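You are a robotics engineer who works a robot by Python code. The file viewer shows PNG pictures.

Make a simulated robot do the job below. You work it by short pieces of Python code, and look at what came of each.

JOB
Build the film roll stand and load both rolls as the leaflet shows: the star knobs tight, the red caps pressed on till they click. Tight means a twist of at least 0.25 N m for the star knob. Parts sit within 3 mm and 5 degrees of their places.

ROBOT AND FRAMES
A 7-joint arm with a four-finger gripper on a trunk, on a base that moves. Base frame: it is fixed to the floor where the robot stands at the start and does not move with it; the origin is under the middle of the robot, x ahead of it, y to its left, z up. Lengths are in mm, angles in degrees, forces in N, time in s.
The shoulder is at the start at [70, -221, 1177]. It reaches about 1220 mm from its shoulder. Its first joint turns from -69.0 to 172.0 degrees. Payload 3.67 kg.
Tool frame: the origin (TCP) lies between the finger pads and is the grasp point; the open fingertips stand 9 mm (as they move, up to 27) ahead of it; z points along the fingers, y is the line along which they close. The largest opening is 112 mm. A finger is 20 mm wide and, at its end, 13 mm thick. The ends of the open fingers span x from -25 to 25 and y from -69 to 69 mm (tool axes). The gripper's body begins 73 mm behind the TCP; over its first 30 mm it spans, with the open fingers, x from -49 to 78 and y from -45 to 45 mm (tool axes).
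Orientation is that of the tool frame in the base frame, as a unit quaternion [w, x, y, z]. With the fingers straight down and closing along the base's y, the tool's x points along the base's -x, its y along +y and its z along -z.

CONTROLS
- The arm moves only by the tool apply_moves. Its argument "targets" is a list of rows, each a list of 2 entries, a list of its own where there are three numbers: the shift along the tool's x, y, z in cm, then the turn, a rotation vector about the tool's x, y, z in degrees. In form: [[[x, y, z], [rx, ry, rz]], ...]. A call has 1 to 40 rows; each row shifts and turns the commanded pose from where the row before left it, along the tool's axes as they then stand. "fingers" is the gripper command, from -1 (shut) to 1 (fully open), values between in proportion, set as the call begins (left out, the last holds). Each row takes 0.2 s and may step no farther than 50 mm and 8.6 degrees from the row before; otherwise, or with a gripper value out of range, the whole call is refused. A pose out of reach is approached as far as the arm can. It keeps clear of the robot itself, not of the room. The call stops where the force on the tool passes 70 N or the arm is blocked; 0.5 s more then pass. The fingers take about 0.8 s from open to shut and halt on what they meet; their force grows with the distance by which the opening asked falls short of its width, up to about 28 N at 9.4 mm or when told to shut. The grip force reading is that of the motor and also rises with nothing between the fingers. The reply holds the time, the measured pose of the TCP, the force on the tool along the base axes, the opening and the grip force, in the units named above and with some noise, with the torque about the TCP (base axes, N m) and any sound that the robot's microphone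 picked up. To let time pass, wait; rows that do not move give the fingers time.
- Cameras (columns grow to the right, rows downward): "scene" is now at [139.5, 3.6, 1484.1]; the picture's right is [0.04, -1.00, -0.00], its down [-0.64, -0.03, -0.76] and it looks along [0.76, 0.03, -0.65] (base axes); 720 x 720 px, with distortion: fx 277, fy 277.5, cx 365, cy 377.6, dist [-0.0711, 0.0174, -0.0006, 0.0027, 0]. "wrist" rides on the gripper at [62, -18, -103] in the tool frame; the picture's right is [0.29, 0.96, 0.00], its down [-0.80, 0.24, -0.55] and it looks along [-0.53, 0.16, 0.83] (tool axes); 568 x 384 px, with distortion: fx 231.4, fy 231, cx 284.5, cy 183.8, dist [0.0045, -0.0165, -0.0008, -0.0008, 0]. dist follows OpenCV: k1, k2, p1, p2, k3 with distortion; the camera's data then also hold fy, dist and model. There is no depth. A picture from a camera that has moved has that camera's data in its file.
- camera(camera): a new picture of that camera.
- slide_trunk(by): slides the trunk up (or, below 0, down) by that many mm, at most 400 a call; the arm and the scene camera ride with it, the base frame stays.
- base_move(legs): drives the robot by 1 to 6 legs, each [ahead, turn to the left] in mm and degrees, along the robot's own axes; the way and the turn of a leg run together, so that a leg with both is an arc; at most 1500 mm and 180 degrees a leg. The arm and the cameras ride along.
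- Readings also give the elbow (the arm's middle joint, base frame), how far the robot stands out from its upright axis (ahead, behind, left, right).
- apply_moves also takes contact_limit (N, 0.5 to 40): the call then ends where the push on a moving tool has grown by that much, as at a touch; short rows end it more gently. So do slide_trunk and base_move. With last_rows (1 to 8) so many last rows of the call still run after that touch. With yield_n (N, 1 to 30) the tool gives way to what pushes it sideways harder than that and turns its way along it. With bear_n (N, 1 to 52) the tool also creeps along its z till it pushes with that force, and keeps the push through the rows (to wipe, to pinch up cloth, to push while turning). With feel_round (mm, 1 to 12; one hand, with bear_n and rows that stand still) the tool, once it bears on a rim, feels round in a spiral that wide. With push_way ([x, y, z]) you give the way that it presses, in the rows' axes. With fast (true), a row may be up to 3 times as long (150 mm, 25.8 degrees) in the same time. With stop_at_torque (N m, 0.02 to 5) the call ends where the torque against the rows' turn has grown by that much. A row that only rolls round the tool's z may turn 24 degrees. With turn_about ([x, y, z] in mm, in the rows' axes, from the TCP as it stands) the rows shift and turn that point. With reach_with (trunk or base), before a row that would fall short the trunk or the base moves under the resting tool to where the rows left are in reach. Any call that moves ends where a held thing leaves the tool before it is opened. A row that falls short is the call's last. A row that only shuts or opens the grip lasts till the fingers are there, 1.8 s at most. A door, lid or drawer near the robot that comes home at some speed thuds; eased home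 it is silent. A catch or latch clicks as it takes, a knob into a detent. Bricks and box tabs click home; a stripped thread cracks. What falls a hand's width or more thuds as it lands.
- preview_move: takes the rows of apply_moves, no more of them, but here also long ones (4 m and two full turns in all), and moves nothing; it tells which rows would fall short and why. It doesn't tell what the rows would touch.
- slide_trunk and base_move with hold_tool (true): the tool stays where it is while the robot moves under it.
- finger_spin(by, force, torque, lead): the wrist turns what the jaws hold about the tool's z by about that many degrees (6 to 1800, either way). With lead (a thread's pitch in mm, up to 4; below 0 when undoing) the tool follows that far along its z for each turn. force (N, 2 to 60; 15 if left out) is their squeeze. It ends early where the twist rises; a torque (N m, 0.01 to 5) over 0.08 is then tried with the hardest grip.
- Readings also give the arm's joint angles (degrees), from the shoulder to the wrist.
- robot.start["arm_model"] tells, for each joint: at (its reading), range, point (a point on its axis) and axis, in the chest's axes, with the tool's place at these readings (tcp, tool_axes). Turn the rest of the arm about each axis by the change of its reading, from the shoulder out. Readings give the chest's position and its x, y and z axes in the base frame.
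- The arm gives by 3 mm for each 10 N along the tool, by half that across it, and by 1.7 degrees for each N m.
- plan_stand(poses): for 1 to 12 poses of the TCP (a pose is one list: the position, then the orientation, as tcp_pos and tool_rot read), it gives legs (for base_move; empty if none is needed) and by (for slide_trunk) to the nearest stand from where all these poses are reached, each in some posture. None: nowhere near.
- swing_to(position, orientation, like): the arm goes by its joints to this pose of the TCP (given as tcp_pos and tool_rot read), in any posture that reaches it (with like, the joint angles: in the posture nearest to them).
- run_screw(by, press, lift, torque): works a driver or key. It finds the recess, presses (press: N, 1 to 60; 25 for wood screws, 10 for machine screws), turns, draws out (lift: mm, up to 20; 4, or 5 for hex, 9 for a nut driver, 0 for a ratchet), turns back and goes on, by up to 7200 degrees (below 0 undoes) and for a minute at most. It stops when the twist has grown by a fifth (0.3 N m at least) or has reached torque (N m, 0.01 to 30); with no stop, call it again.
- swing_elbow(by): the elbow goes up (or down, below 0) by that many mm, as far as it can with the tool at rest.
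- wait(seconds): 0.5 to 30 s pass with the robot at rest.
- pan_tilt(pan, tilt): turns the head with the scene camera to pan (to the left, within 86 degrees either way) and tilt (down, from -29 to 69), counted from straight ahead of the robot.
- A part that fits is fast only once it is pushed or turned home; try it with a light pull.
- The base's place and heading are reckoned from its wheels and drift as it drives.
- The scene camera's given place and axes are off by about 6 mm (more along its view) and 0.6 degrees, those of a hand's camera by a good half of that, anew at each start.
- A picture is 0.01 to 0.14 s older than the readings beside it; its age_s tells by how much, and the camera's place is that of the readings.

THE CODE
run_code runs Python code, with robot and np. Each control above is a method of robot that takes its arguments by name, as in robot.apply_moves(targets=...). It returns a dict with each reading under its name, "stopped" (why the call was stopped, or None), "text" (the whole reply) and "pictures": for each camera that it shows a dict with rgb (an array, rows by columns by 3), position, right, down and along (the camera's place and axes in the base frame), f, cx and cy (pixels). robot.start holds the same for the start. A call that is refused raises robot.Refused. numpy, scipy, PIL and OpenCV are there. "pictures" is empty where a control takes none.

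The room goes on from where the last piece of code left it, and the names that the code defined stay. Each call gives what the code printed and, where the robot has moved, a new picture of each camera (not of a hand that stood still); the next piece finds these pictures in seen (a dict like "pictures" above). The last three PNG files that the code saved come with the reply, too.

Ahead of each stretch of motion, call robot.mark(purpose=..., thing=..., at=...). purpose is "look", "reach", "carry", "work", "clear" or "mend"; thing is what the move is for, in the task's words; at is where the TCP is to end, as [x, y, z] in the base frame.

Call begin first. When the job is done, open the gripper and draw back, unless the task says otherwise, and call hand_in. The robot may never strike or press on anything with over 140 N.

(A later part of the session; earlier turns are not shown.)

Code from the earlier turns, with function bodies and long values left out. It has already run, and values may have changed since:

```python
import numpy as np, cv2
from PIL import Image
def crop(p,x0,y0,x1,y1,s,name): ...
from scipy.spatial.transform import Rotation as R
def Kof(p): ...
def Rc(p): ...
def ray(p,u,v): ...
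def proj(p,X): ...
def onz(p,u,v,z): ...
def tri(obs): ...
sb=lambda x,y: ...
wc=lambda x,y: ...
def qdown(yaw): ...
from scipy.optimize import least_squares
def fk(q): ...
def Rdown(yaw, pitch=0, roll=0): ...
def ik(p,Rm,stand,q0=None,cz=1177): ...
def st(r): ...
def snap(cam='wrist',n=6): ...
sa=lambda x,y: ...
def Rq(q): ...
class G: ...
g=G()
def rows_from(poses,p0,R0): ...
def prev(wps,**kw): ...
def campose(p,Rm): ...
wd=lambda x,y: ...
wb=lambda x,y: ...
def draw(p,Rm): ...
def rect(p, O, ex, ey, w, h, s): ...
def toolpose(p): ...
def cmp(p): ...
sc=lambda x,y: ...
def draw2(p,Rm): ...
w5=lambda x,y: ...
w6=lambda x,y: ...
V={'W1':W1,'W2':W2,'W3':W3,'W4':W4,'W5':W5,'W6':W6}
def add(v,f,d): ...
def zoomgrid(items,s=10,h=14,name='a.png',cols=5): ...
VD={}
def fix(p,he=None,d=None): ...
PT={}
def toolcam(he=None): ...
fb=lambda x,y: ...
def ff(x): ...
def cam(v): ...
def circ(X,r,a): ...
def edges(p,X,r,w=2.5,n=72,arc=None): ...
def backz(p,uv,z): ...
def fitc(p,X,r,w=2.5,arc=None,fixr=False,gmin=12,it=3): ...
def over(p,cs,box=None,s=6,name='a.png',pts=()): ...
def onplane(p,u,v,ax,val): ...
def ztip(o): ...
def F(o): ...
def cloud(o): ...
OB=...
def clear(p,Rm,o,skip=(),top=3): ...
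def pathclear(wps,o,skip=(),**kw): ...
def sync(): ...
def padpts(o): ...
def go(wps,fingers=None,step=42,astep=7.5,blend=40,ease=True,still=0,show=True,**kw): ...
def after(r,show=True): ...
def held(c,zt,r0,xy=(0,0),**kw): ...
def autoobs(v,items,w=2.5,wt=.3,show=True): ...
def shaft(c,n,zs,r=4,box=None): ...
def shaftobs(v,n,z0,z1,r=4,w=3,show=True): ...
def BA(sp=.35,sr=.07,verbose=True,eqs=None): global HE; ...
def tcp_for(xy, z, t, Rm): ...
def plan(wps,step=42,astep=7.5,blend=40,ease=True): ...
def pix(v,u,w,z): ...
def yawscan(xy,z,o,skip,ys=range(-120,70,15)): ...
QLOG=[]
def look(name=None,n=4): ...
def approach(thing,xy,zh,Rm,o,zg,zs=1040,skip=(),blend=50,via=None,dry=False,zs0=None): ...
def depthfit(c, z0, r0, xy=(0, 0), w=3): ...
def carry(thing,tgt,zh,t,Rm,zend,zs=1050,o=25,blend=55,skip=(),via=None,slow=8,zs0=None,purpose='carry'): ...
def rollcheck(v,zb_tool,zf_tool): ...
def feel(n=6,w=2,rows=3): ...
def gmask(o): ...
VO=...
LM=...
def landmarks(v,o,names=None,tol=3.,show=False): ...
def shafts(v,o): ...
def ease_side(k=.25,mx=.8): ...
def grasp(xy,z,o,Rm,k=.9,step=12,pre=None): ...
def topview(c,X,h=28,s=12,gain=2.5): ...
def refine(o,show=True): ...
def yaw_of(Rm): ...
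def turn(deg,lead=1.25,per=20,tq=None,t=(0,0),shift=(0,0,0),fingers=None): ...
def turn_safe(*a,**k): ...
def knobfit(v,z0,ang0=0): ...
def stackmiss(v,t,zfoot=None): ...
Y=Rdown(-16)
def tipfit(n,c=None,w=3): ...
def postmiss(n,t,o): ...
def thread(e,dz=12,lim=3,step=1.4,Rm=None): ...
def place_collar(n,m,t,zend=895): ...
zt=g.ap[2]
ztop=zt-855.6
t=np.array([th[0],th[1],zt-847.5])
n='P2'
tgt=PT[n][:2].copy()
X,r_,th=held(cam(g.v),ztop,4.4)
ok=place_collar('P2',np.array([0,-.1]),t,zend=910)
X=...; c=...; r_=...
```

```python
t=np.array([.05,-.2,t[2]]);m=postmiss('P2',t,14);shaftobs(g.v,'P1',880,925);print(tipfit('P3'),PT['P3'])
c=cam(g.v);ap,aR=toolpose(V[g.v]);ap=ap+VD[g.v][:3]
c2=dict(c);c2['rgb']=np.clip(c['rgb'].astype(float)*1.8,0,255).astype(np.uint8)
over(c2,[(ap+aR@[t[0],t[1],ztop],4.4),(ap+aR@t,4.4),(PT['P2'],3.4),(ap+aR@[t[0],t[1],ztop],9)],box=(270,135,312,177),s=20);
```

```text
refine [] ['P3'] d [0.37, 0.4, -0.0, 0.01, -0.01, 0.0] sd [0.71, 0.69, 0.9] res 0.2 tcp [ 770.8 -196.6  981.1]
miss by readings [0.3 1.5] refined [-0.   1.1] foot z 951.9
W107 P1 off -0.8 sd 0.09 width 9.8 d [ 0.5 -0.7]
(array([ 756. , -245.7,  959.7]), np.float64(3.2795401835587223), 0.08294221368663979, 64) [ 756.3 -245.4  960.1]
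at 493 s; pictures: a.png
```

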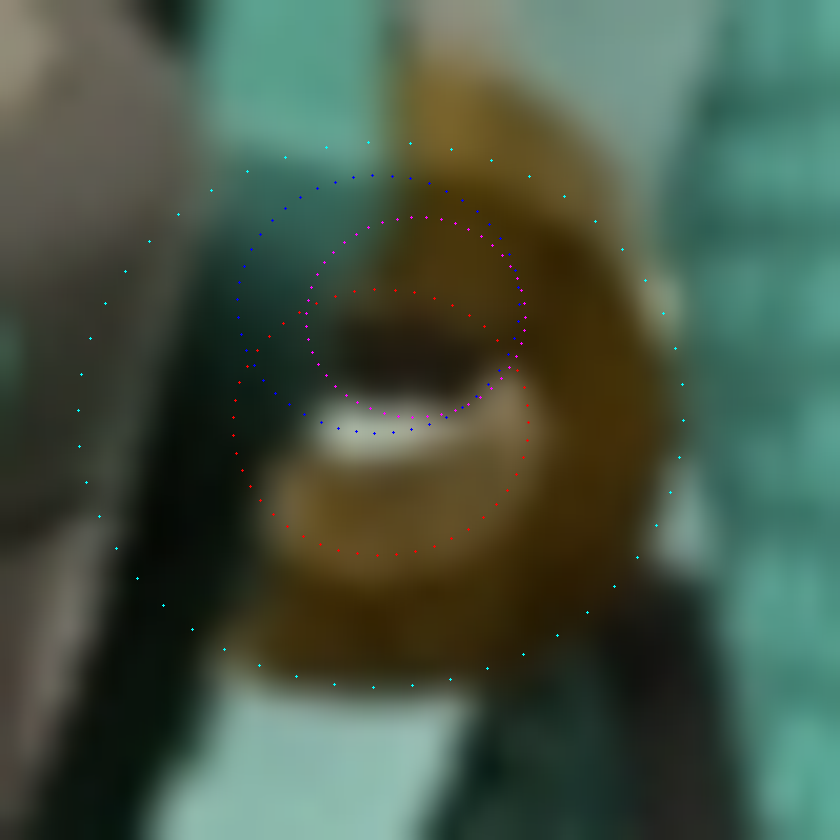

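```python
def refine2(o,show=True):
    g.ap,g.aR=toolpose(V[g.v]);ap,aR=refine(o,show);g.ap,g.aR=ap,aR;return cam(g.v)
def postmiss(n,t,o):
    raw=PT[n][:2]-(g.ap+g.aR@t)[:2];refine2(o);m=PT[n][:2]-(g.ap+g.aR@t)[:2]
    print('miss by readings',raw,'refined',m,'foot z',round((g.ap+g.aR@t)[2],1));return m
def retry(e,dz=13,lim=6,up=.8):
    return go([(g.p+[*e,up],None),(g.p+[*e,-dz],None)],step=1.2,ease=False,blend=.1,contact_limit=lim)
def slide_release(n,thing,zend,o,last,lim=7):
    d=ease_side()
    r=go([(np.r_[g.p[:2]+d,zend],Y)],step=5,contact_limit=lim,ease=False)
    if r['stopped'] and g.p[2]>zend+25: look();return False
    robot.mark(purpose='clear',thing=thing,at=[*PT[n][:2],1010])
    r=go([],still=1,fingers=F(o));g.last=last;look();return True
t=np.array([-.3,.15,t[2]])
r=retry([-.7,.7],10);c=look();print('foot below tip',round(PT['P2'][2]-(g.ap[2]-t[2]),1))
if not r['stopped']:
    ok=slide_release('P2','yellow collar',910,30,18)
    over(cam(g.v),[([*PT['P2'][:2],858],9),([*PT['P2'][:2],850],9)],box=(240,90,340,200),s=7)
```

```text
t 494.7 tcp [ 768.9 -195.4  981.1] err [-0.7 -0.4 -1.8] F [0.1 0.2 1. ] T [0.02, -0.01, 0.0] open 13.3 grip 13.4 q [164.1  18.1 -45.  135.9  -3.  -20.3   1.3] cz 1180.3 ["stopped in row 4: the force on the tool changed by as much as was asked; the commanded pose now lies on the row's line, as far along as the tool got"] 
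W108 actual [ 767.7 -195.7  982.9] -cmd [-1.9 -0.6 -0. ] rot-cmd [0.03, 0.07, 0.27]
foot below tip -1.0
at 495 s; pictures: scene, wrist
```

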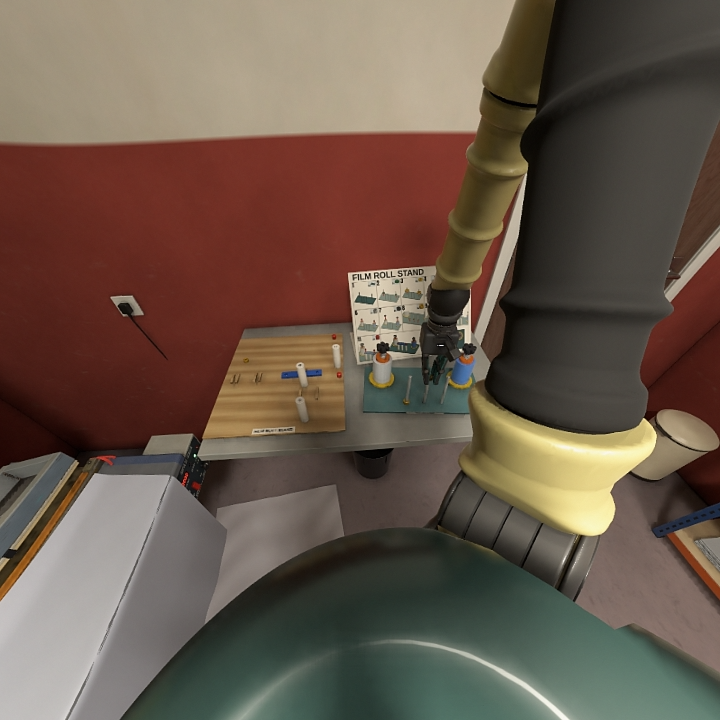

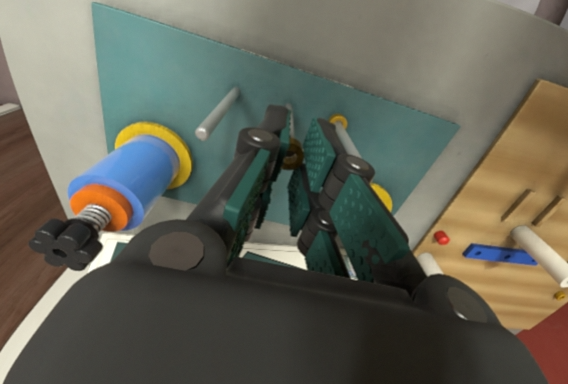

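```python
def localpose(v,zknown=None,show=True):
    # hand pose from post tips, shafts and placed collars
    p=V[v];VD[v]=np.zeros(6);res=[]
    for it in range(2):
        c=cam(v);L_={};S_={}
        m=gmask(VO.get(v,14))
        for n in['P1','P2','P3']:
            q=proj(c,circ(PT[n],5,np.linspace(0,6.3,12)))
            if q.min()>2 and q[:,0].max()<565 and q[:,1].max()<380 and not m[q[:,1].astype(int),q[:,0].astype(int)].any():
                X,r_,e,k=fitc(c,PT[n],3.3,w=2.5)
                if abs(r_-3.3)<.45:L_[n]=proj(c,X)[0]
        S_=shafts(v,VO.get(v,14))
        def f(d):
            c=fix(p,None,d);out=[(proj(c,PT[n])[0]-uv)/.35 for n,uv in L_.items()]
            for n,uv in S_.items():
                o_,dd=ray(c,*uv);h=PT[n]-o_;nn=np.array([-h[1],h[0]]);nn/=np.linalg.norm(nn);out.append([dd[:2]@nn*231/.3])
            if zknown is not None: out.append([(toolpose(p)[0][2]+d[2]-zknown)/.3])
            return np.concatenate(out+[d[:3]/1.0,d[3:]/.08])
        VD[v]=least_squares(f,np.zeros(6)).x
    ap,aR=toolpose(p);d=VD[v];Rd=R.from_rotvec(np.radians(d[3:])).as_matrix();C=p['position'];ap=C+d[:3]+Rd@(ap-C)
    if show:print(v,list(L_),list(S_),'tcp',ap)
    return ap,Rd@aR
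ims=[]
for v,z in[('W106',None),('W107',PT['P2'][2]+t[2]-.3),('W108',PT['P2'][2]+t[2]-.3)]:
    ap,aR=localpose(v,z);print('  miss',PT['P2'][:2]-(ap+aR@t)[:2])
    c2=cam(v);c2['rgb']=np.clip(c2['rgb'].astype(float)*1.8,0,255).astype(np.uint8)
    ims.append(over(c2,[(ap+aR@[t[0],t[1],ztop],4.4),(ap+aR@t,4.4),(PT['P2'],3.4)],box=(277,140,305,170),s=16,name=None))
Image.fromarray(np.hstack(ims)).save('a.png')
```

```text
W106 ['P3'] ['P3'] tcp [ 770.9 -195.4  986.3]
  miss [-0.6 -0.2]
W107 ['P3'] ['P3'] tcp [ 770.9 -196.3  981.6]
  miss [-0.6  0.6]
W108 ['P3'] ['P3'] tcp [ 769.2 -195.3  981.8]
  miss [ 1.1 -0.3]
at 495 s; pictures: a.png
```

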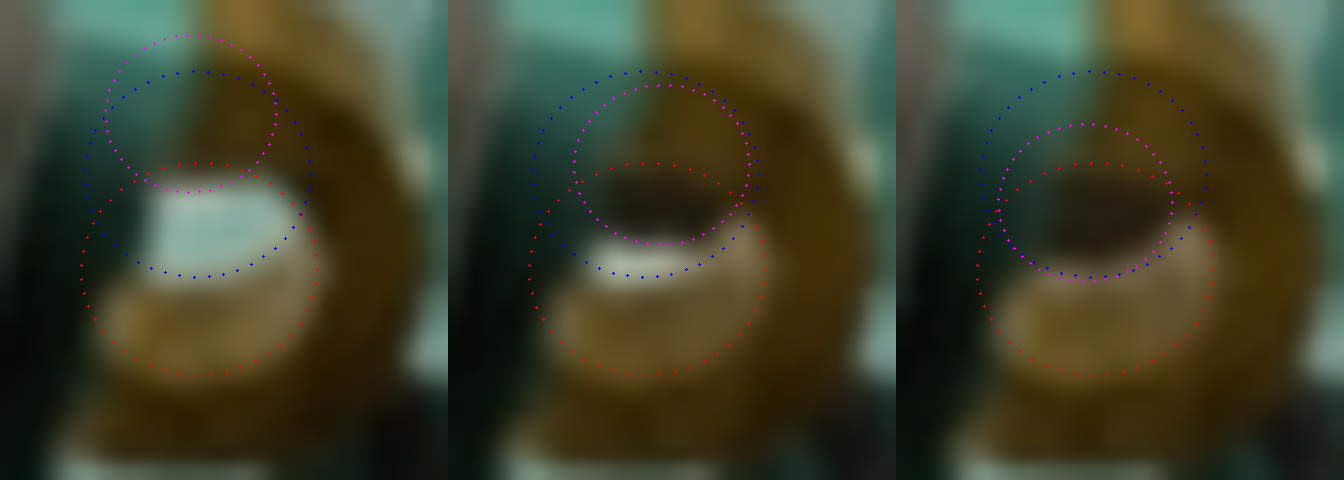

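```python
g.p[2]=981.8
e=np.array([.75,-.2])
r=go([(g.p+[*e,-1.5],None),(g.p+[*e,-11],None)],step=.7,ease=False,blend=.1,contact_limit=9);c=look()
ap,aR=localpose(g.v);print('foot below tip',round(PT['P2'][2]-(ap[2]-t[2]),1),'miss',PT['P2'][:2]-(ap+aR@t)[:2])
if not r['stopped']:
    ok=slide_release('P2','yellow collar',910,30,18)
    over(cam(g.v),[([*PT['P2'][:2],858],9),([*PT['P2'][:2],850],9)],box=(240,90,340,200),s=7)
```

```text
t 498.1 tcp [ 771.1 -195.9  972.8] err [ 0.7 -0.7  2. ] F [2.4 0.3 0.9] T [0.01, -0.06, -0.03] open 13.3 grip 13.9 q [163.   19.1 -44.7 135.9  -3.  -18.8   1.3] cz 1180.4  
W109 actual [ 770.6 -195.4  970.2] -cmd [ 0.2 -0.1 -0.6] rot-cmd [0.06, -0.01, 0.21]
W109 ['P3'] ['P3'] tcp [ 771.  -195.8  970.5]
foot below tip 11.4 miss [-0.7  0.2]
t 501.1 tcp [ 770.  -195.2  909.2] err [-1.  -0.  -0.8] F [-0.5 -0.1 -0.7] T [0.0, 0.01, 0.01] open 13.3 grip 13.3 q [156.4  24.3 -42.4 135.5  -2.9 -11.3   1.4] cz 1180.4  
t 501.7 tcp [ 770.1 -195.7  909.8] err [-0.9 -0.5 -0.2] F [-1.   0.9  0.6] T [-0.01, 0.02, 0.02] open 29.6 grip 0.0 q [156.5  24.3 -42.5 135.5  -2.9 -11.4   1.3] cz 1180.4 ['mean force: [-0.03, 0.22, -0.11]'] 
W110 actual [ 771.2 -195.5  910.7] -cmd [ 0.2 -0.4  0.7] rot-cmd [-0.02, 0.06, 0.28]
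at 502 s; pictures: scene, wrist, a.png
```

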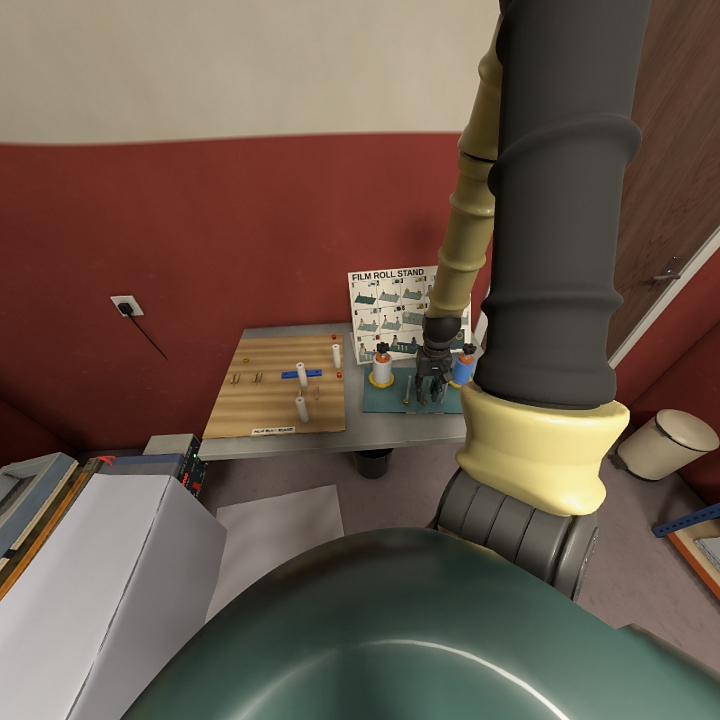

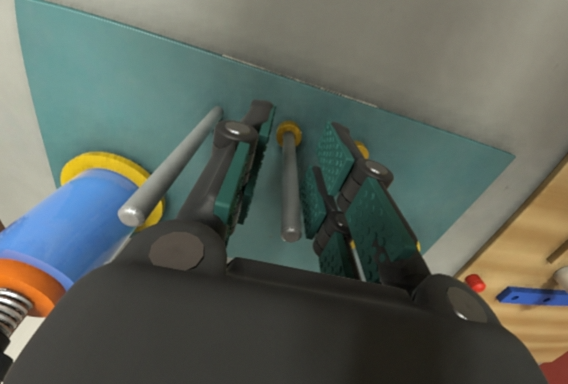

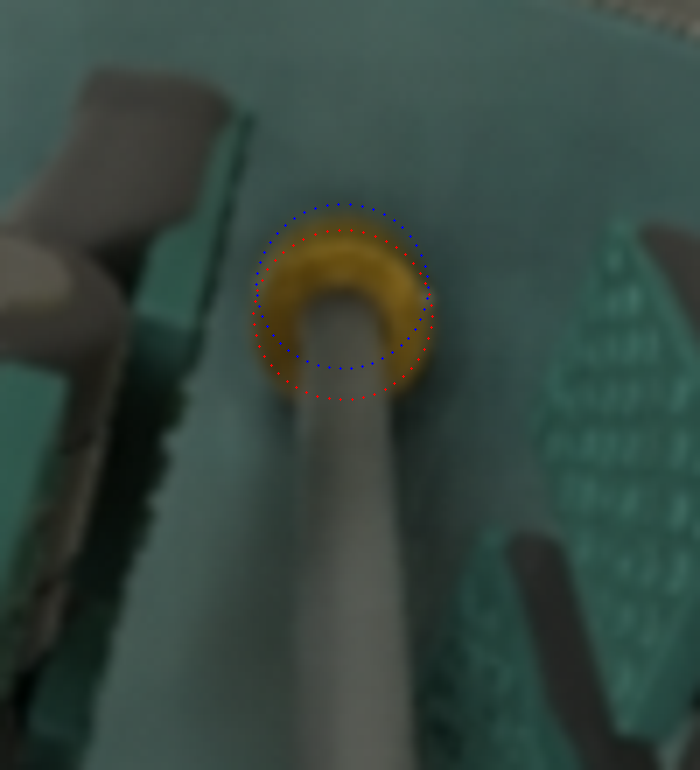

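```python
W=PT['collar3'][:2]
c=approach('yellow collar',W,895,Y,30,876,skip=['collar3'],zs=1040,zs0=1030,blend=40,via=[([870,20,1040],Y)])
X,r_,e,k=fitc(c,[*W,855.6],4.5,w=6);print(X,r_,e,k,'in tool',g.aR.T@(X-g.ap))
over(c,[(X,r_),(X,9),(X-[0,0,8],9)],box=(250,105,330,175),s=8);
```

```text
path [(9.9, 'P1'), (9.9, 'P1'), (10.5, 'P3'), (10.5, 'P3'), (11.4, 'P2')] at grasp [(120.5, 'bar11'), (129.3, 'bar10'), (138.4, 'bar9')]
t 507.1 tcp [1107.6  331.4  892.4] err [-0.5 -1.2 -2.6] F [-0.6 -0.1  0.1] T [-0.02, 0.01, -0.01] open 29.6 grip 0.1 q [118.4  -3.9 -11.5  70.2  15.8 -50.   33.8] cz 1180.4  
W111 actual [1106.7  331.9  892.6] -cmd [-1.3 -0.7 -2.4] rot-cmd [0.01, 0.19, 0.25]
[1107.8  332.5  855.6] 4.431921445855675 0.06114135152471167 72 in tool [-0.9  0.9 37. ]
at 507 s; pictures: scene, wrist, a.png
```

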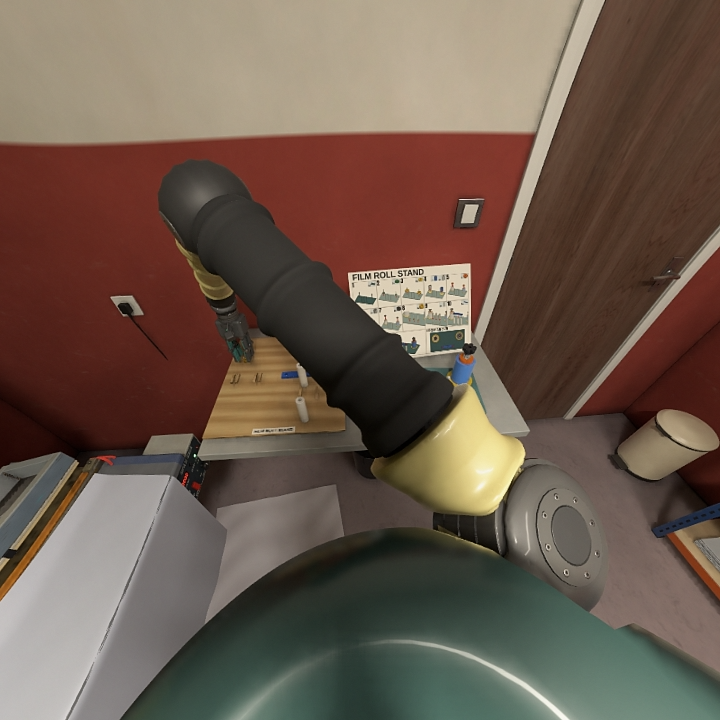

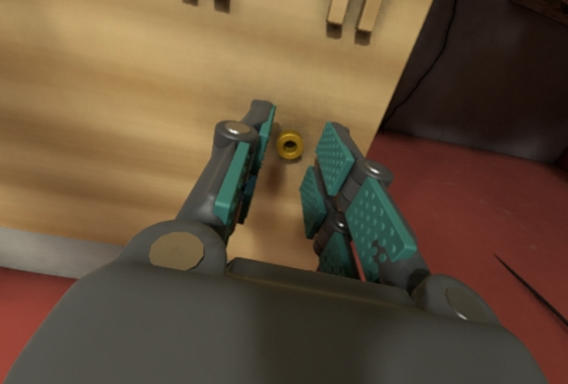

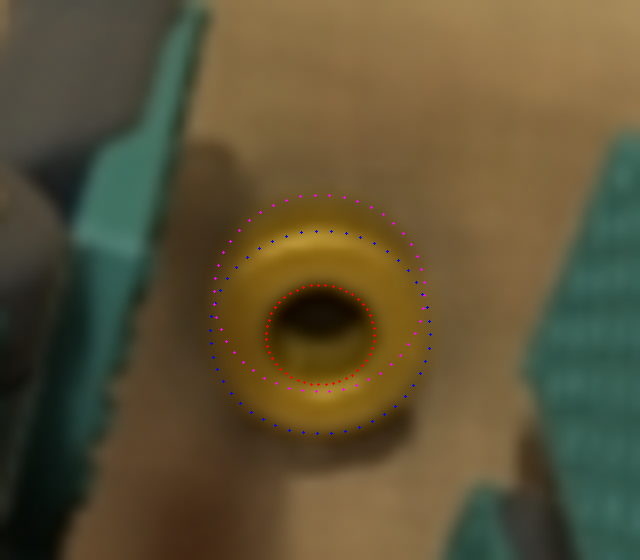

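```python
c=grasp(X[:2],876.2,8,Y)
zt=g.ap[2];ztop=zt-855.6
X,r_,th=held(c,ztop,4.5);OB.pop('collar3')
assert 11<g.r['opening']<17
t=np.array([th[0],th[1],zt-847.5]);n='P3';tgt=PT[n][:2].copy()
c=carry('yellow collar',tgt,PT[n][2]+t[2]+2.5,t,Y,900,zs=1040,o=14,blend=45,via=[([850,0,1040],Y)])
print('miss by readings',PT[n][:2]-(g.ap+g.aR@t)[:2])
ap,aR=localpose(g.v);m=PT[n][:2]-(ap+aR@t)[:2];print('miss',m,'foot',(ap+aR@t)[2])
def holeview(v,n,ap,aR,t,ztop,name='a.png'):
    c2=cam(v);c2['rgb']=np.clip(c2['rgb'].astype(float)*1.8,0,255).astype(np.uint8)
    over(c2,[(ap+aR@[t[0],t[1],ztop],4.4),(ap+aR@t,4.4),(PT[n],3.4)],box=(277,140,305,170),s=20,name=name)
holeview(g.v,n,ap,aR,t,ztop)
over(cam(g.v),[(PT[k],3.6) for k in['P1','P2','P3']]+[([*PT[k][:2],z],4) for z in(860,900,930) for k in['P1','P2','P3']],box=(260,80,500,230),s=5,name='b.png');
```

```text
t 509.2 tcp [1108.2  333.4  876.3] err [-0.8  0.2 -2.1] F [ 0.2 -0.3 -0.5] T [0.03, 0.02, 0.02] open 13.3 grip 14.6 q [117.1  -3.8 -11.4  69.5  15.8 -49.4  33.9] cz 1180.4 ['mean force: [-0.09, -0.36, -0.13]'] 
W112 actual [1108.3  331.5  877.3] -cmd [-0.7 -1.7 -1.1] rot-cmd [0.05, 0.16, 0.25]
held [-0.17, -0.2, 21.71] r 4.46 res 0.1 60
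path [(13.9, 'P3'), (35.0, 'P2'), (42.9, 'knobL'), (53.0, 'P1')]
t 515.3 tcp [ 755.4 -244.5  993.1] err [-0.8  0.7  0.7] F [ 0.1  0.2 -0.1] T [0.04, -0.01, 0.0] open 13.3 grip 14.8 q [164.6  17.2 -52.7 135.3   5.7 -22.2 -13.6] cz 1180.0  
W113 actual [ 755.6 -244.7  991.7] -cmd [-0.7  0.5 -0.7] rot-cmd [0.04, 0.11, 0.31]
miss by readings [ 0.7 -0.5]
W113 [] ['P1'] tcp [ 755.7 -244.8  991.7]
miss [ 0.6 -0.4] foot 961.861131043875
at 515 s; pictures: scene, wrist, a.png, b.png
```

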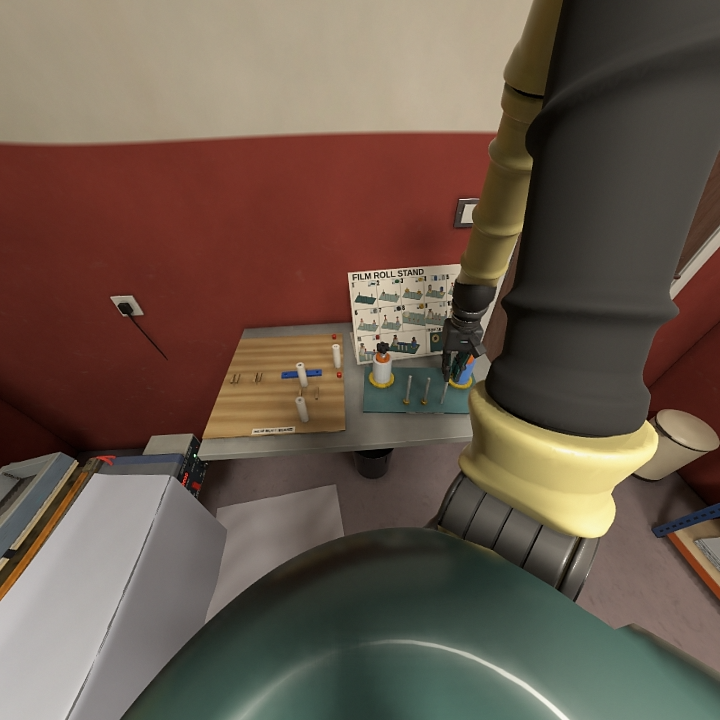

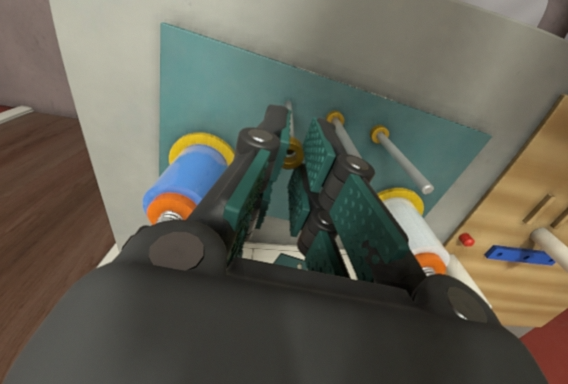

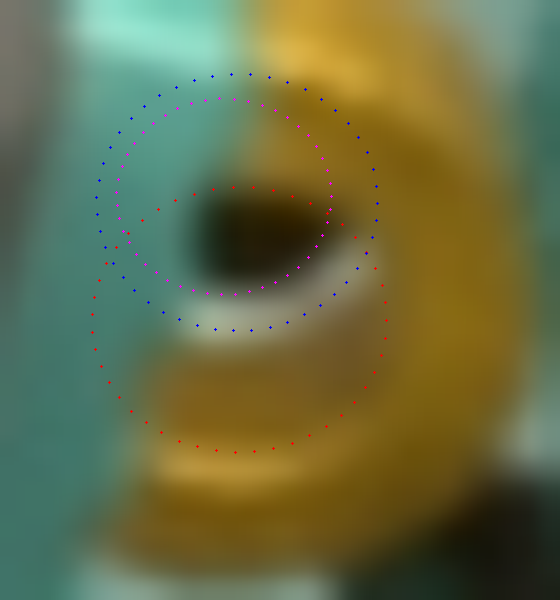

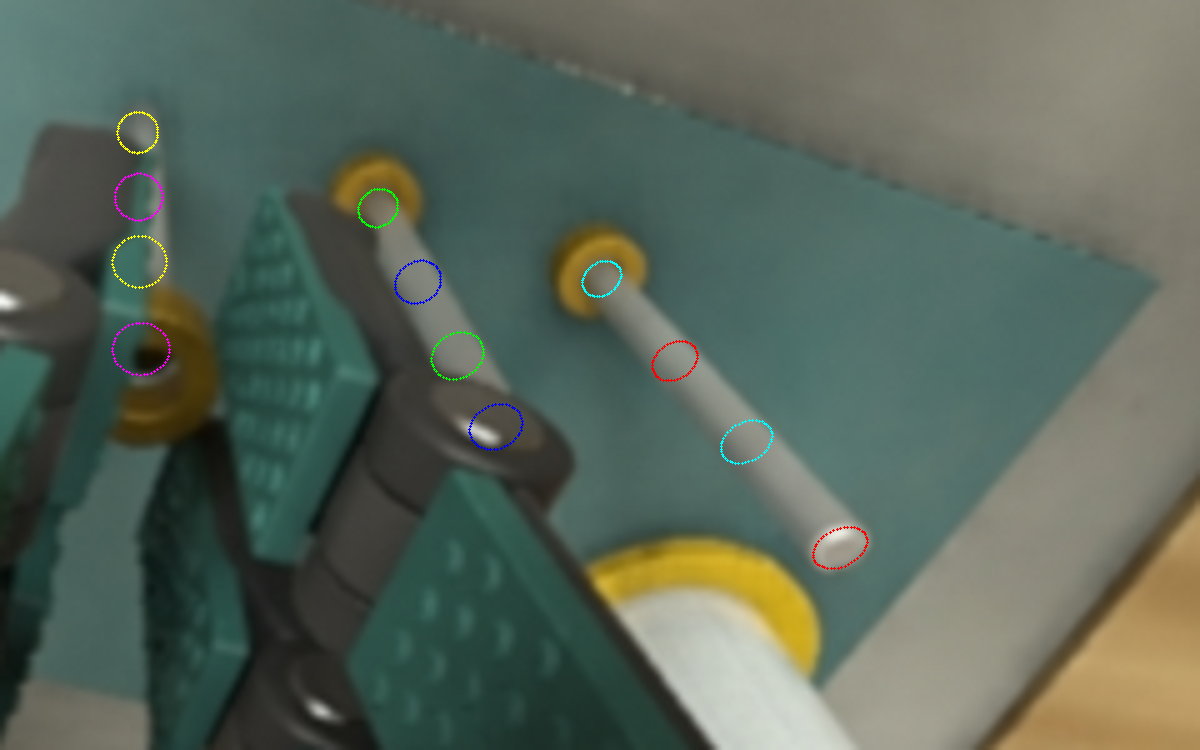

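```python
def thread2(e,dz=11,lim=9):
    e=np.array(e,float)
    return go([(g.p+[*e,-1.2],Y),(g.p+[*e,-dz],Y)],step=.9,ease=False,blend=.2,contact_limit=lim)
r=thread2([.2,-.3]);c=look();print('foot below tip',round(PT[n][2]-(g.ap[2]-t[2]),1))
if not r['stopped']:
    ok=slide_release(n,'yellow collar',908,34,18)
    over(cam(g.v),[([*PT[n][:2],859],9),([*PT[n][:2],851],9)],box=(240,90,340,200),s=7)
for k in['roller1','roller2','roller3']:OB[k]=[*PT[k][:2],12,931.4]
for k in['roller1','roller2','roller3']:print(k,[(y,clear([*PT[k][:2],930],Rdown(y),36,[k],1)[0]) for y in(-16,74,-106)])
```

```text
t 518.3 tcp [ 756.8 -245.5  981.9] err [ 0.4 -0.   0.5] F [-0.1  1.1  0.3] T [0.01, 0.0, -0.01] open 13.3 grip 14.5 q [163.7  18.4 -52.3 135.2   5.7 -20.8 -13.6] cz 1180.0  
W114 actual [ 756.5 -245.9  980.5] -cmd [ 0.1 -0.5 -1. ] rot-cmd [0.0, 0.21, 0.26]
foot below tip 9.5
t 521.8 tcp [ 756.8 -246.9  907.5] err [ 0.4 -1.4 -0.5] F [0.4 1.3 1.4] T [0.0, -0.01, 0.0] open 13.3 grip 14.7 q [157.9  26.2 -49.4 134.9   5.8 -11.6 -13.7] cz 1180.0  
t 522.3 tcp [ 756.5 -247.3  907.5] err [ 0.1 -1.8 -0.5] F [-0.5 -1.2 -0.6] T [0.04, -0.01, -0.01] open 33.4 grip 0.1 q [157.9  26.2 -49.5 134.9   5.8 -11.6 -13.8] cz 1180.0 ['mean force: [-0.1, 0.47, 0.29]'] 
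W115 actual [ 756.7 -245.6  907. ] -cmd [ 0.2 -0.1 -1. ] rot-cmd [0.11, 0.11, 0.2]
roller1 [(-16, (98.1, 'roller2')), (74, (84.7, 'roller2')), (-106, (84.7, 'roller2'))]
roller2 [(-16, (47.3, 'bar7')), (74, (47.1, 'bar5')), (-106, (47.1, 'bar5'))]
roller3 [(-16, (34.0, 'leaflet')), (74, (37.4, 'leaflet')), (-106, (37.4, 'leaflet'))]
at 522 s; pictures: scene, wrist, a.png
```

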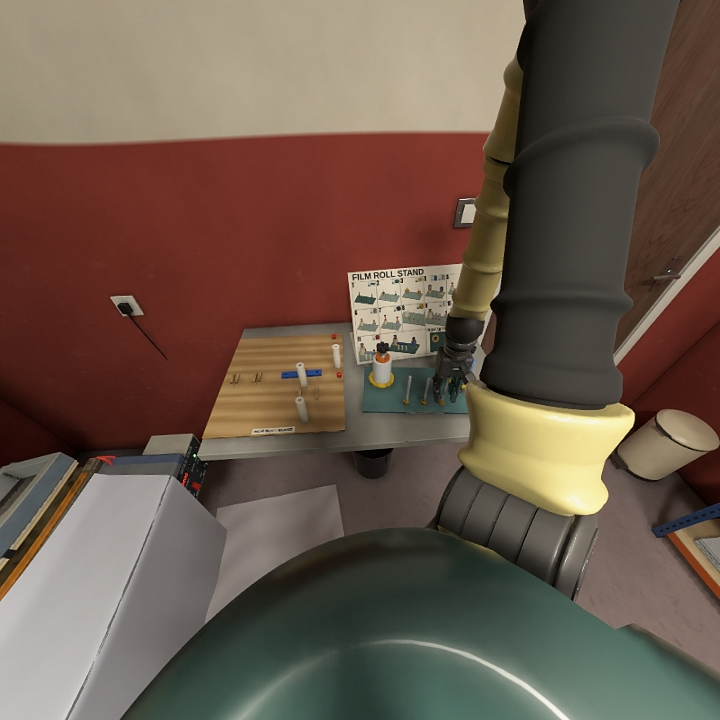

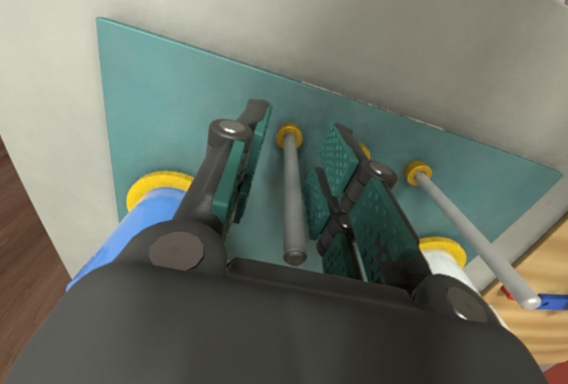

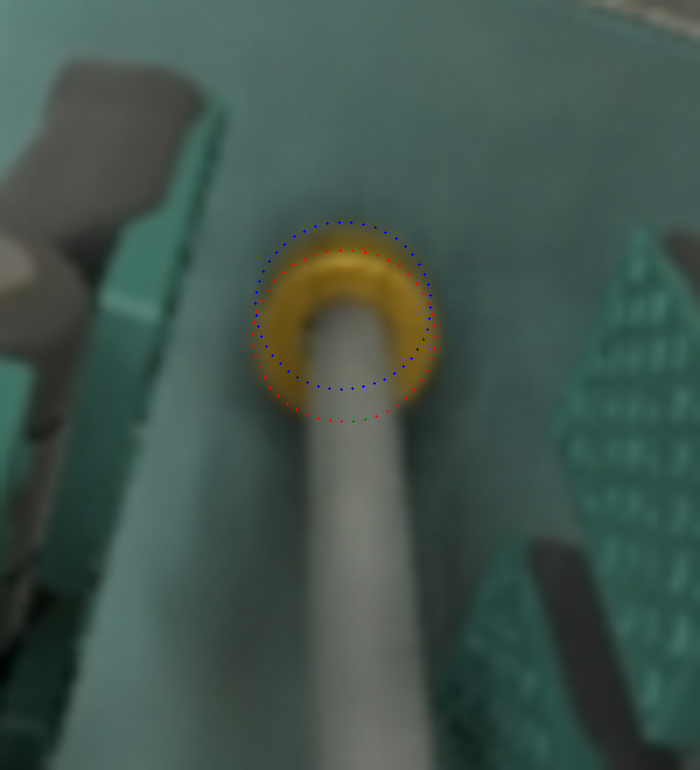

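```python
def roller_pick(name):
    W=PT[name][:2]
    c=approach('white roller',W,965,Y,36,930,skip=[name],zs=1030,zs0=1025,blend=40)
    X,r_,e,k=fitc(c,[*W,931.4],12,w=6);print(X,r_,e,k,'in tool',g.aR.T@(X-g.ap))
    over(c,[(X,r_),(X,4.5),([*X[:2],847.5],12)],box=(240,80,340,180),s=7);return X,r_
X,r_=roller_pick('roller1')
```

```text
path [(7.7, 'P2'), (7.7, 'P2'), (13.8, 'P3'), (13.8, 'P3'), (38.3, 'P1')] at grasp [(98.1, 'roller2'), (149.8, 'bar6'), (150.0, 'bar7')]
t 526.2 tcp [801.8 155.1 964.1] err [-0.6  0.1 -0.9] F [ 0.2 -0.5  0.6] T [0.01, 0.02, 0.03] open 35.6 grip 0.0 q [149.   -8.3 -10.5 127.8  29.2 -25.7  14.5] cz 1180.7  
W116 actual [801.5 154.  963.8] -cmd [-0.9 -1.  -1.2] rot-cmd [-0.31, 0.19, 0.22]
[802.3 154.4 931.4] 11.443841258171139 0.10303994475559541 66 in tool [-0.7  0.8 32.4]
at 526 s; pictures: scene, wrist, a.png
```

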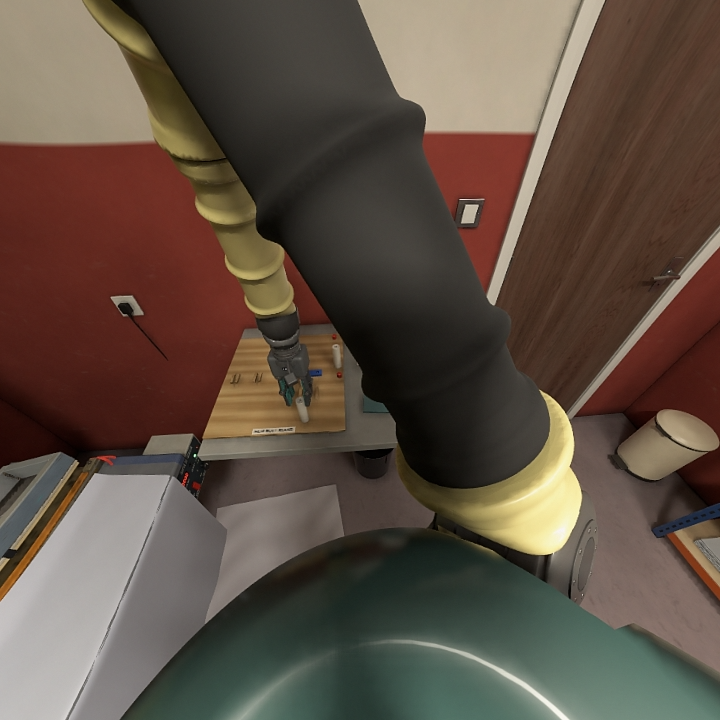

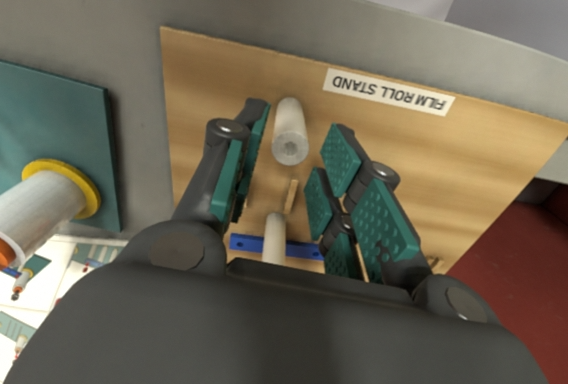

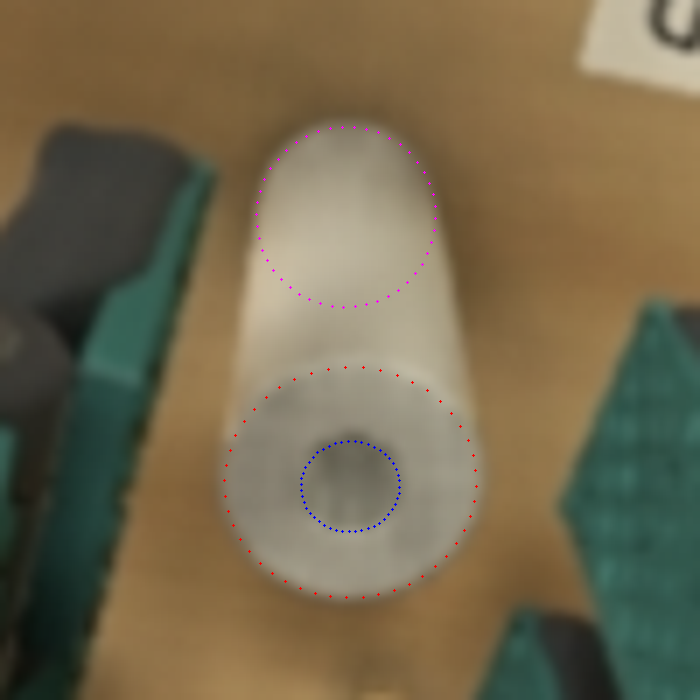

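```python
from PIL import Image
s=robot.camera(camera='scene')['pictures']['scene'];Image.fromarray(s['rgb']).resize((1080,1080),Image.LANCZOS).save('s.png')
w=robot.camera(camera='wrist')['pictures']['wrist'];Image.fromarray(w['rgb']).resize((1136,768),Image.LANCZOS).save('w.png')
print(X)
```

```text
[802.3 154.4 931.4]
at 526 s; pictures: s.png, w.png
```

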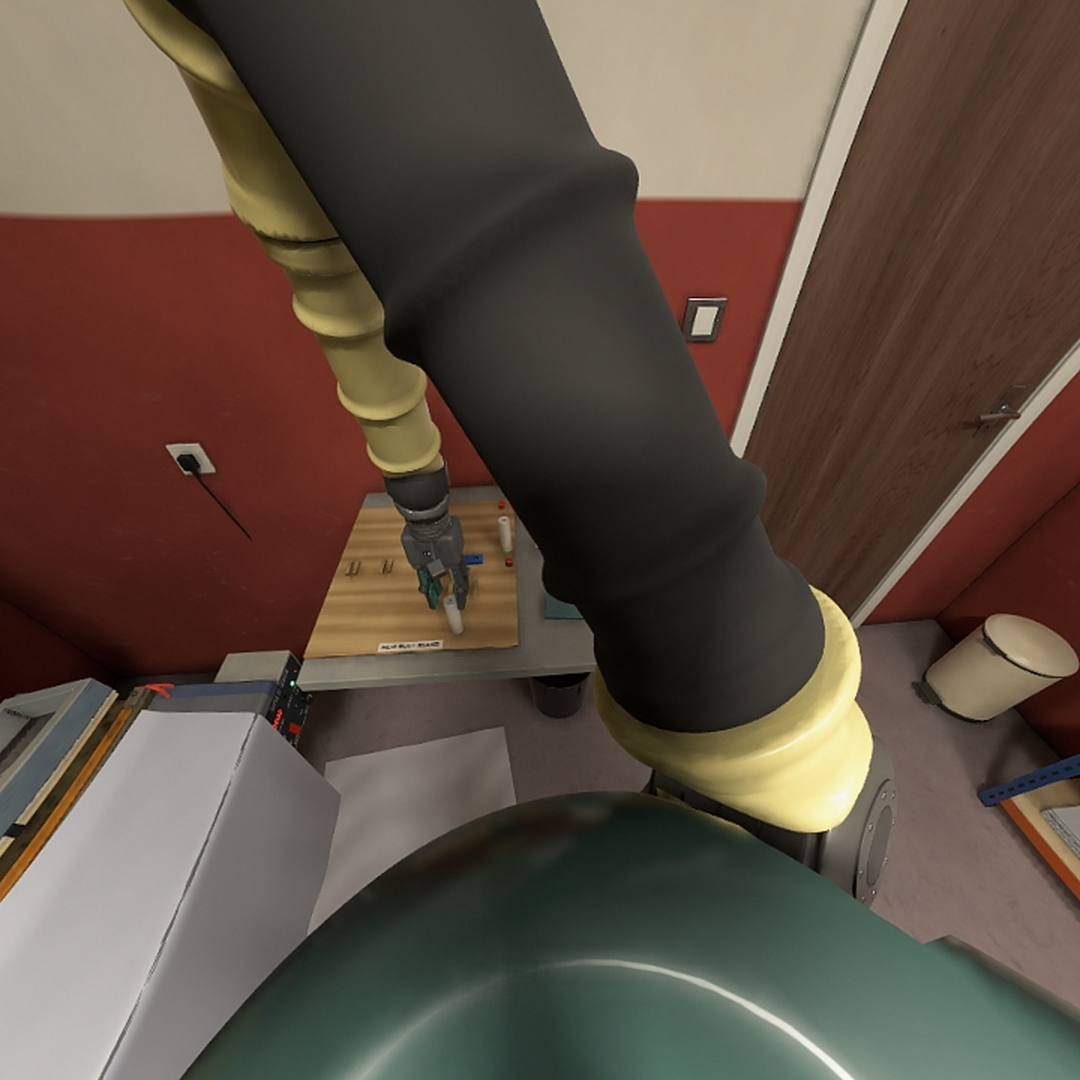

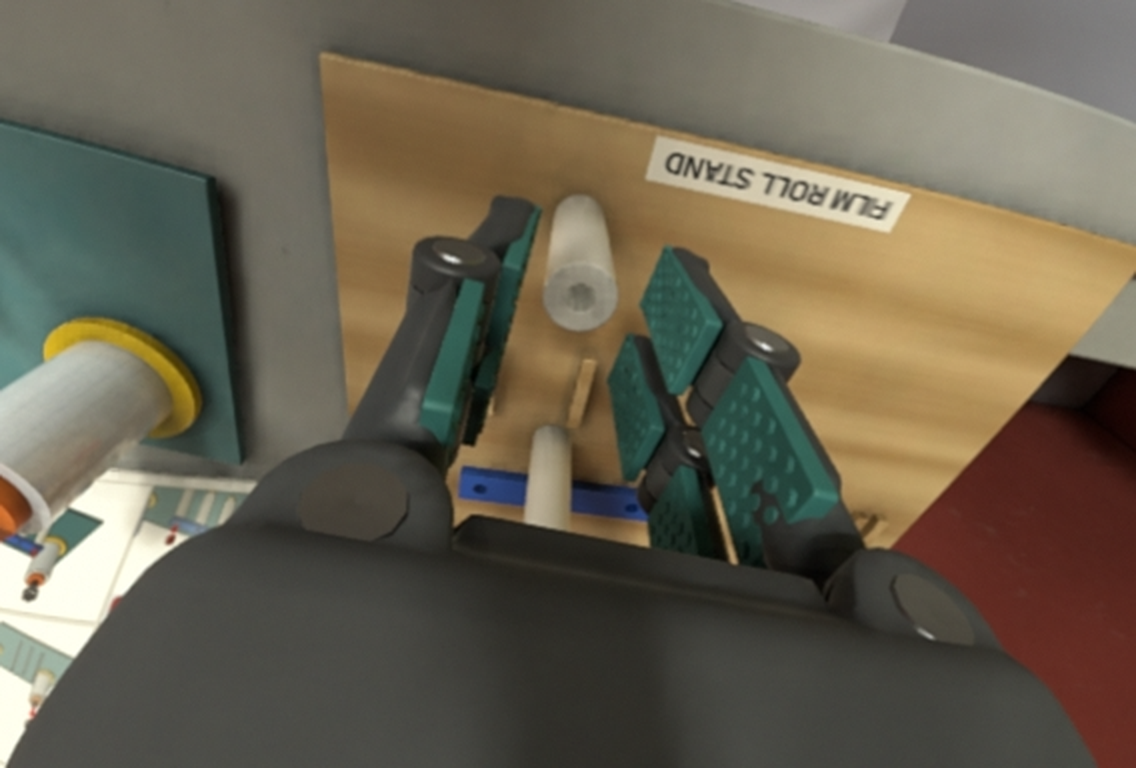

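```python
c=grasp(X[:2]+[-.2,.1],930,14,Y)
print(g.r['opening'],g.r['grip_force'],g.r['ft_force'])
Xh,r_,t0=held(c,g.ap[2]-931.4,12,w=4)
Xh2,r2,t1=held(c,g.ap[2]-931.4,4.5,w=3)
over(c,[(Xh,r_),(Xh2,r2),([*Xh[:2],847.5],12)],box=(240,90,350,220),s=7)
```

```text
t 528.4 tcp [803.3 156.  930.2] err [ 0.4  0.6 -0.9] F [-0.8  0.9 -0.5] T [0.01, -0.01, 0.01] open 20.7 grip 17.2 q [145.3  -6.7  -9.4 127.5  29.8 -21.7  14.1] cz 1180.7 ['mean force: [-0.16, 0.24, 0.0]'] 
W117 actual [804.1 156.8 929.4] -cmd [ 1.2  1.4 -1.7] rot-cmd [-0.33, 0.17, 0.26]
20.7 17.2 [-0.8, 0.9, -0.5]
held [-0.24, -0.25, -1.99] r 12.06 res 0.07 48
held [-0.38, 0.05, -1.99] r 4.96 res 0.06 55
at 528 s; pictures: scene, wrist, a.png
```

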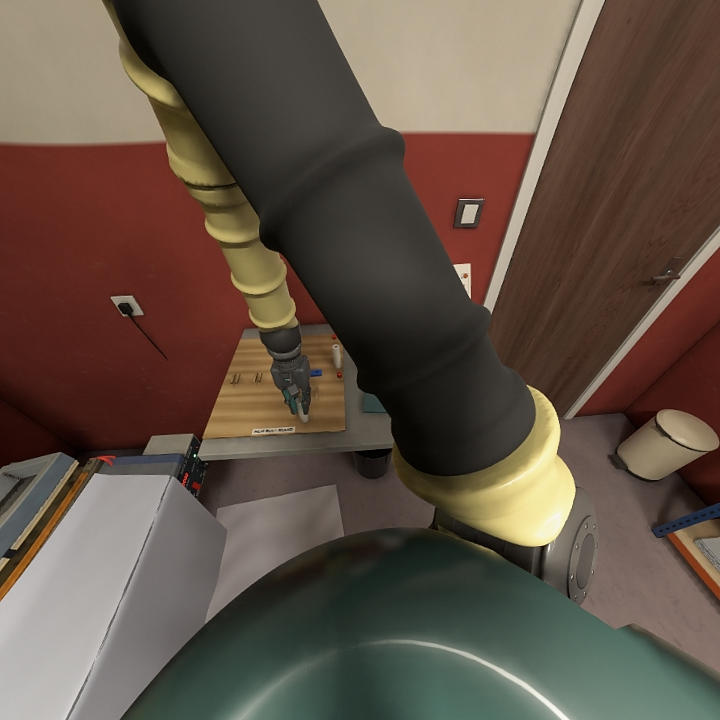

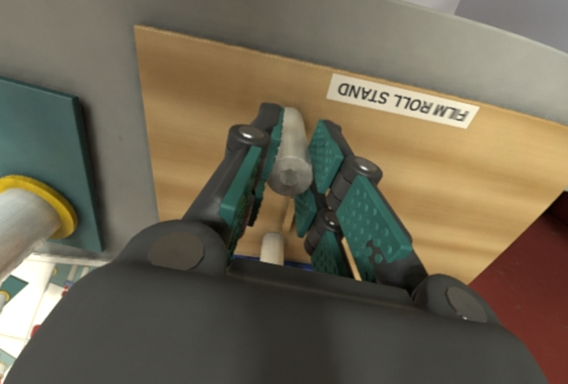

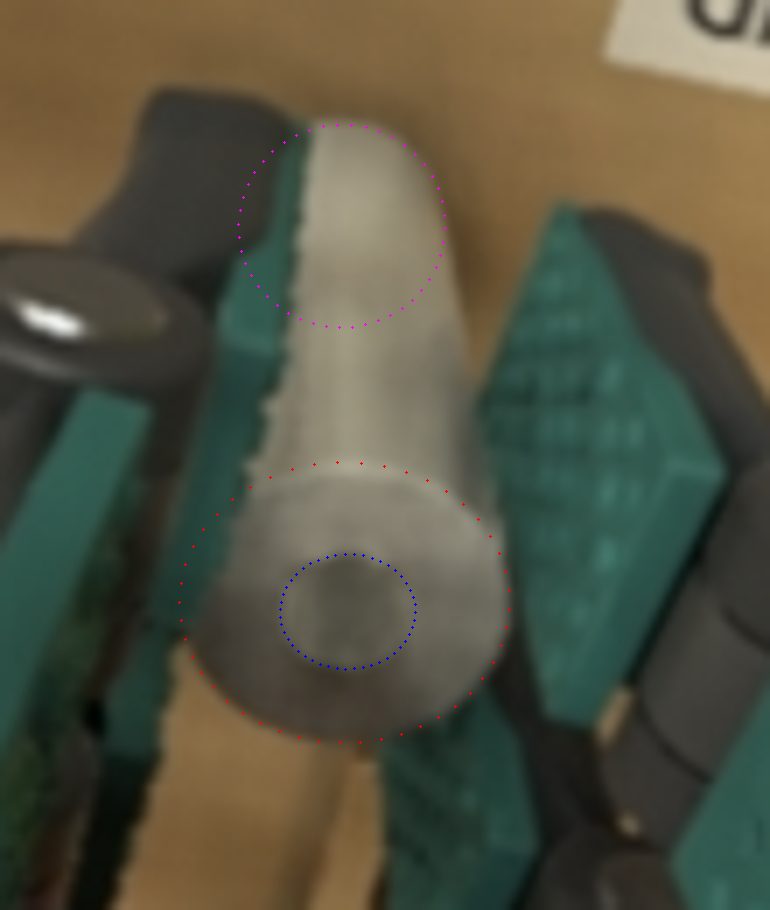

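```python
zf=g.ap[2]-847.5
def foot(c,zf,xy=(0,0),name='a.png'):
    X0=g.ap+g.aR@np.array([*xy,zf])
    az=np.degrees(np.arctan2(*(c['position'][:2]-X0[:2])[::-1]))
    return X0,az
print(foot(c,zf))
```

```text
(array([803.8, 156.3, 847.5]), np.float64(-178.21980915924382))
at 528 s; pictures: none, as the robot has not moved
```

```python
def foot(c,zf,xy=(0,0),arc=(-80,12),r=12,show=True):
    X0=g.ap+g.aR@np.array([*xy,zf])
    az=np.degrees(np.arctan2(*(c['position'][:2]-X0[:2])[::-1]))
    Xf,r_,e,k=fitc(c,X0,r,w=2.5,arc=(az+arc[0],az+arc[1]),fixr=True,gmin=6)
    t=g.aR.T@(Xf-g.ap);print('foot',np.round(t,2),round(e,2),k)
    if show: over(c,[(Xf,r)],box=(265,95,320,150),s=14)
    return t
tf=foot(c,zf,(-.3,0))
```

```text
foot [-0.1 -0.6 81.9] 0.06 72
at 528 s; pictures: a.png
```

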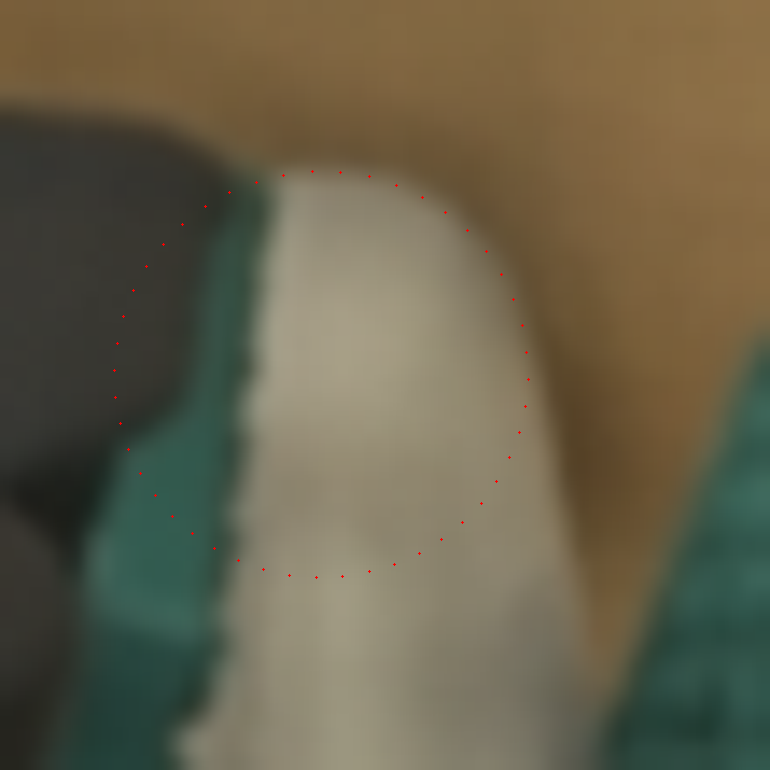

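```python
OB.pop('roller1');LM.pop('roller1',None)
for k in ['collar1','collar2','collar3','cone2']: LM.pop(k,None)
t=np.array([-.2,-.3,82.])
print([ (q['v'],np.round(q['ap']-q['cmd'],1).tolist(),np.round(q['cmd']).tolist()) for q in QLOG if np.linalg.norm(q['cmd'][:2]-PT['P1'][:2])<8])
```

```text
[('W100', [-1.9, 0.8, -0.5], [785.0, -146.0, 993.0]), ('W101', [-1.1, -0.1, -0.2], [786.0, -146.0, 980.0]), ('W102', [-0.3, -0.3, -0.0], [786.0, -146.0, 916.0]), ('W103', [-1.4, 0.1, 1.7], [786.0, -146.0, 916.0])]
at 528 s; pictures: none, as the robot has not moved
```

```python
c=carry('white roller',PT['P1'][:2]+[.8,-.2],PT['P1'][2]+t[2]+2.5,t,Y,941.5,zs=1080,zs0=1000,o=21,blend=50,via=[([789,-70,1078],Y)])
VO[g.v]=21
ap,aR=localpose(g.v);print('miss raw',PT['P1']-(g.ap+g.aR@t),'local',PT['P1']-(ap+aR@t))
c=cam(g.v)
over(c,[(ap+aR@t,12),(ap+aR@t,4.5),(PT['P1'],4),(PT['P2'],3.3),([*PT['P1'][:2],859],12)],box=(200,50,340,190),s=6)
```

```text
path [(65.5, 'P1'), (75.4, 'knobL'), (76.8, 'P2'), (97.7, 'roller2')]
t 532.4 tcp [ 786.  -144.2 1043.2] err [ 0.4  1.4 -1.4] F [ 0.3  0.2 -1.3] T [0.02, -0.02, 0.03] open 20.7 grip 16.6 q [164.    7.3 -41.6 134.6  10.1 -29.2  -4.5] cz 1182.4  
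W118 actual [ 786.2 -145.6 1043.8] -cmd [ 0.6  0.  -0.8] rot-cmd [-0.28, 0.16, 0.22]
W118 ['P2', 'P3'] ['P2', 'P3'] tcp [ 785.6 -145.4 1043.7]
miss raw [-1.1  0.6 -1.7] local [-0.5  0.4 -1.5]
at 532 s; pictures: scene, wrist, a.png
```

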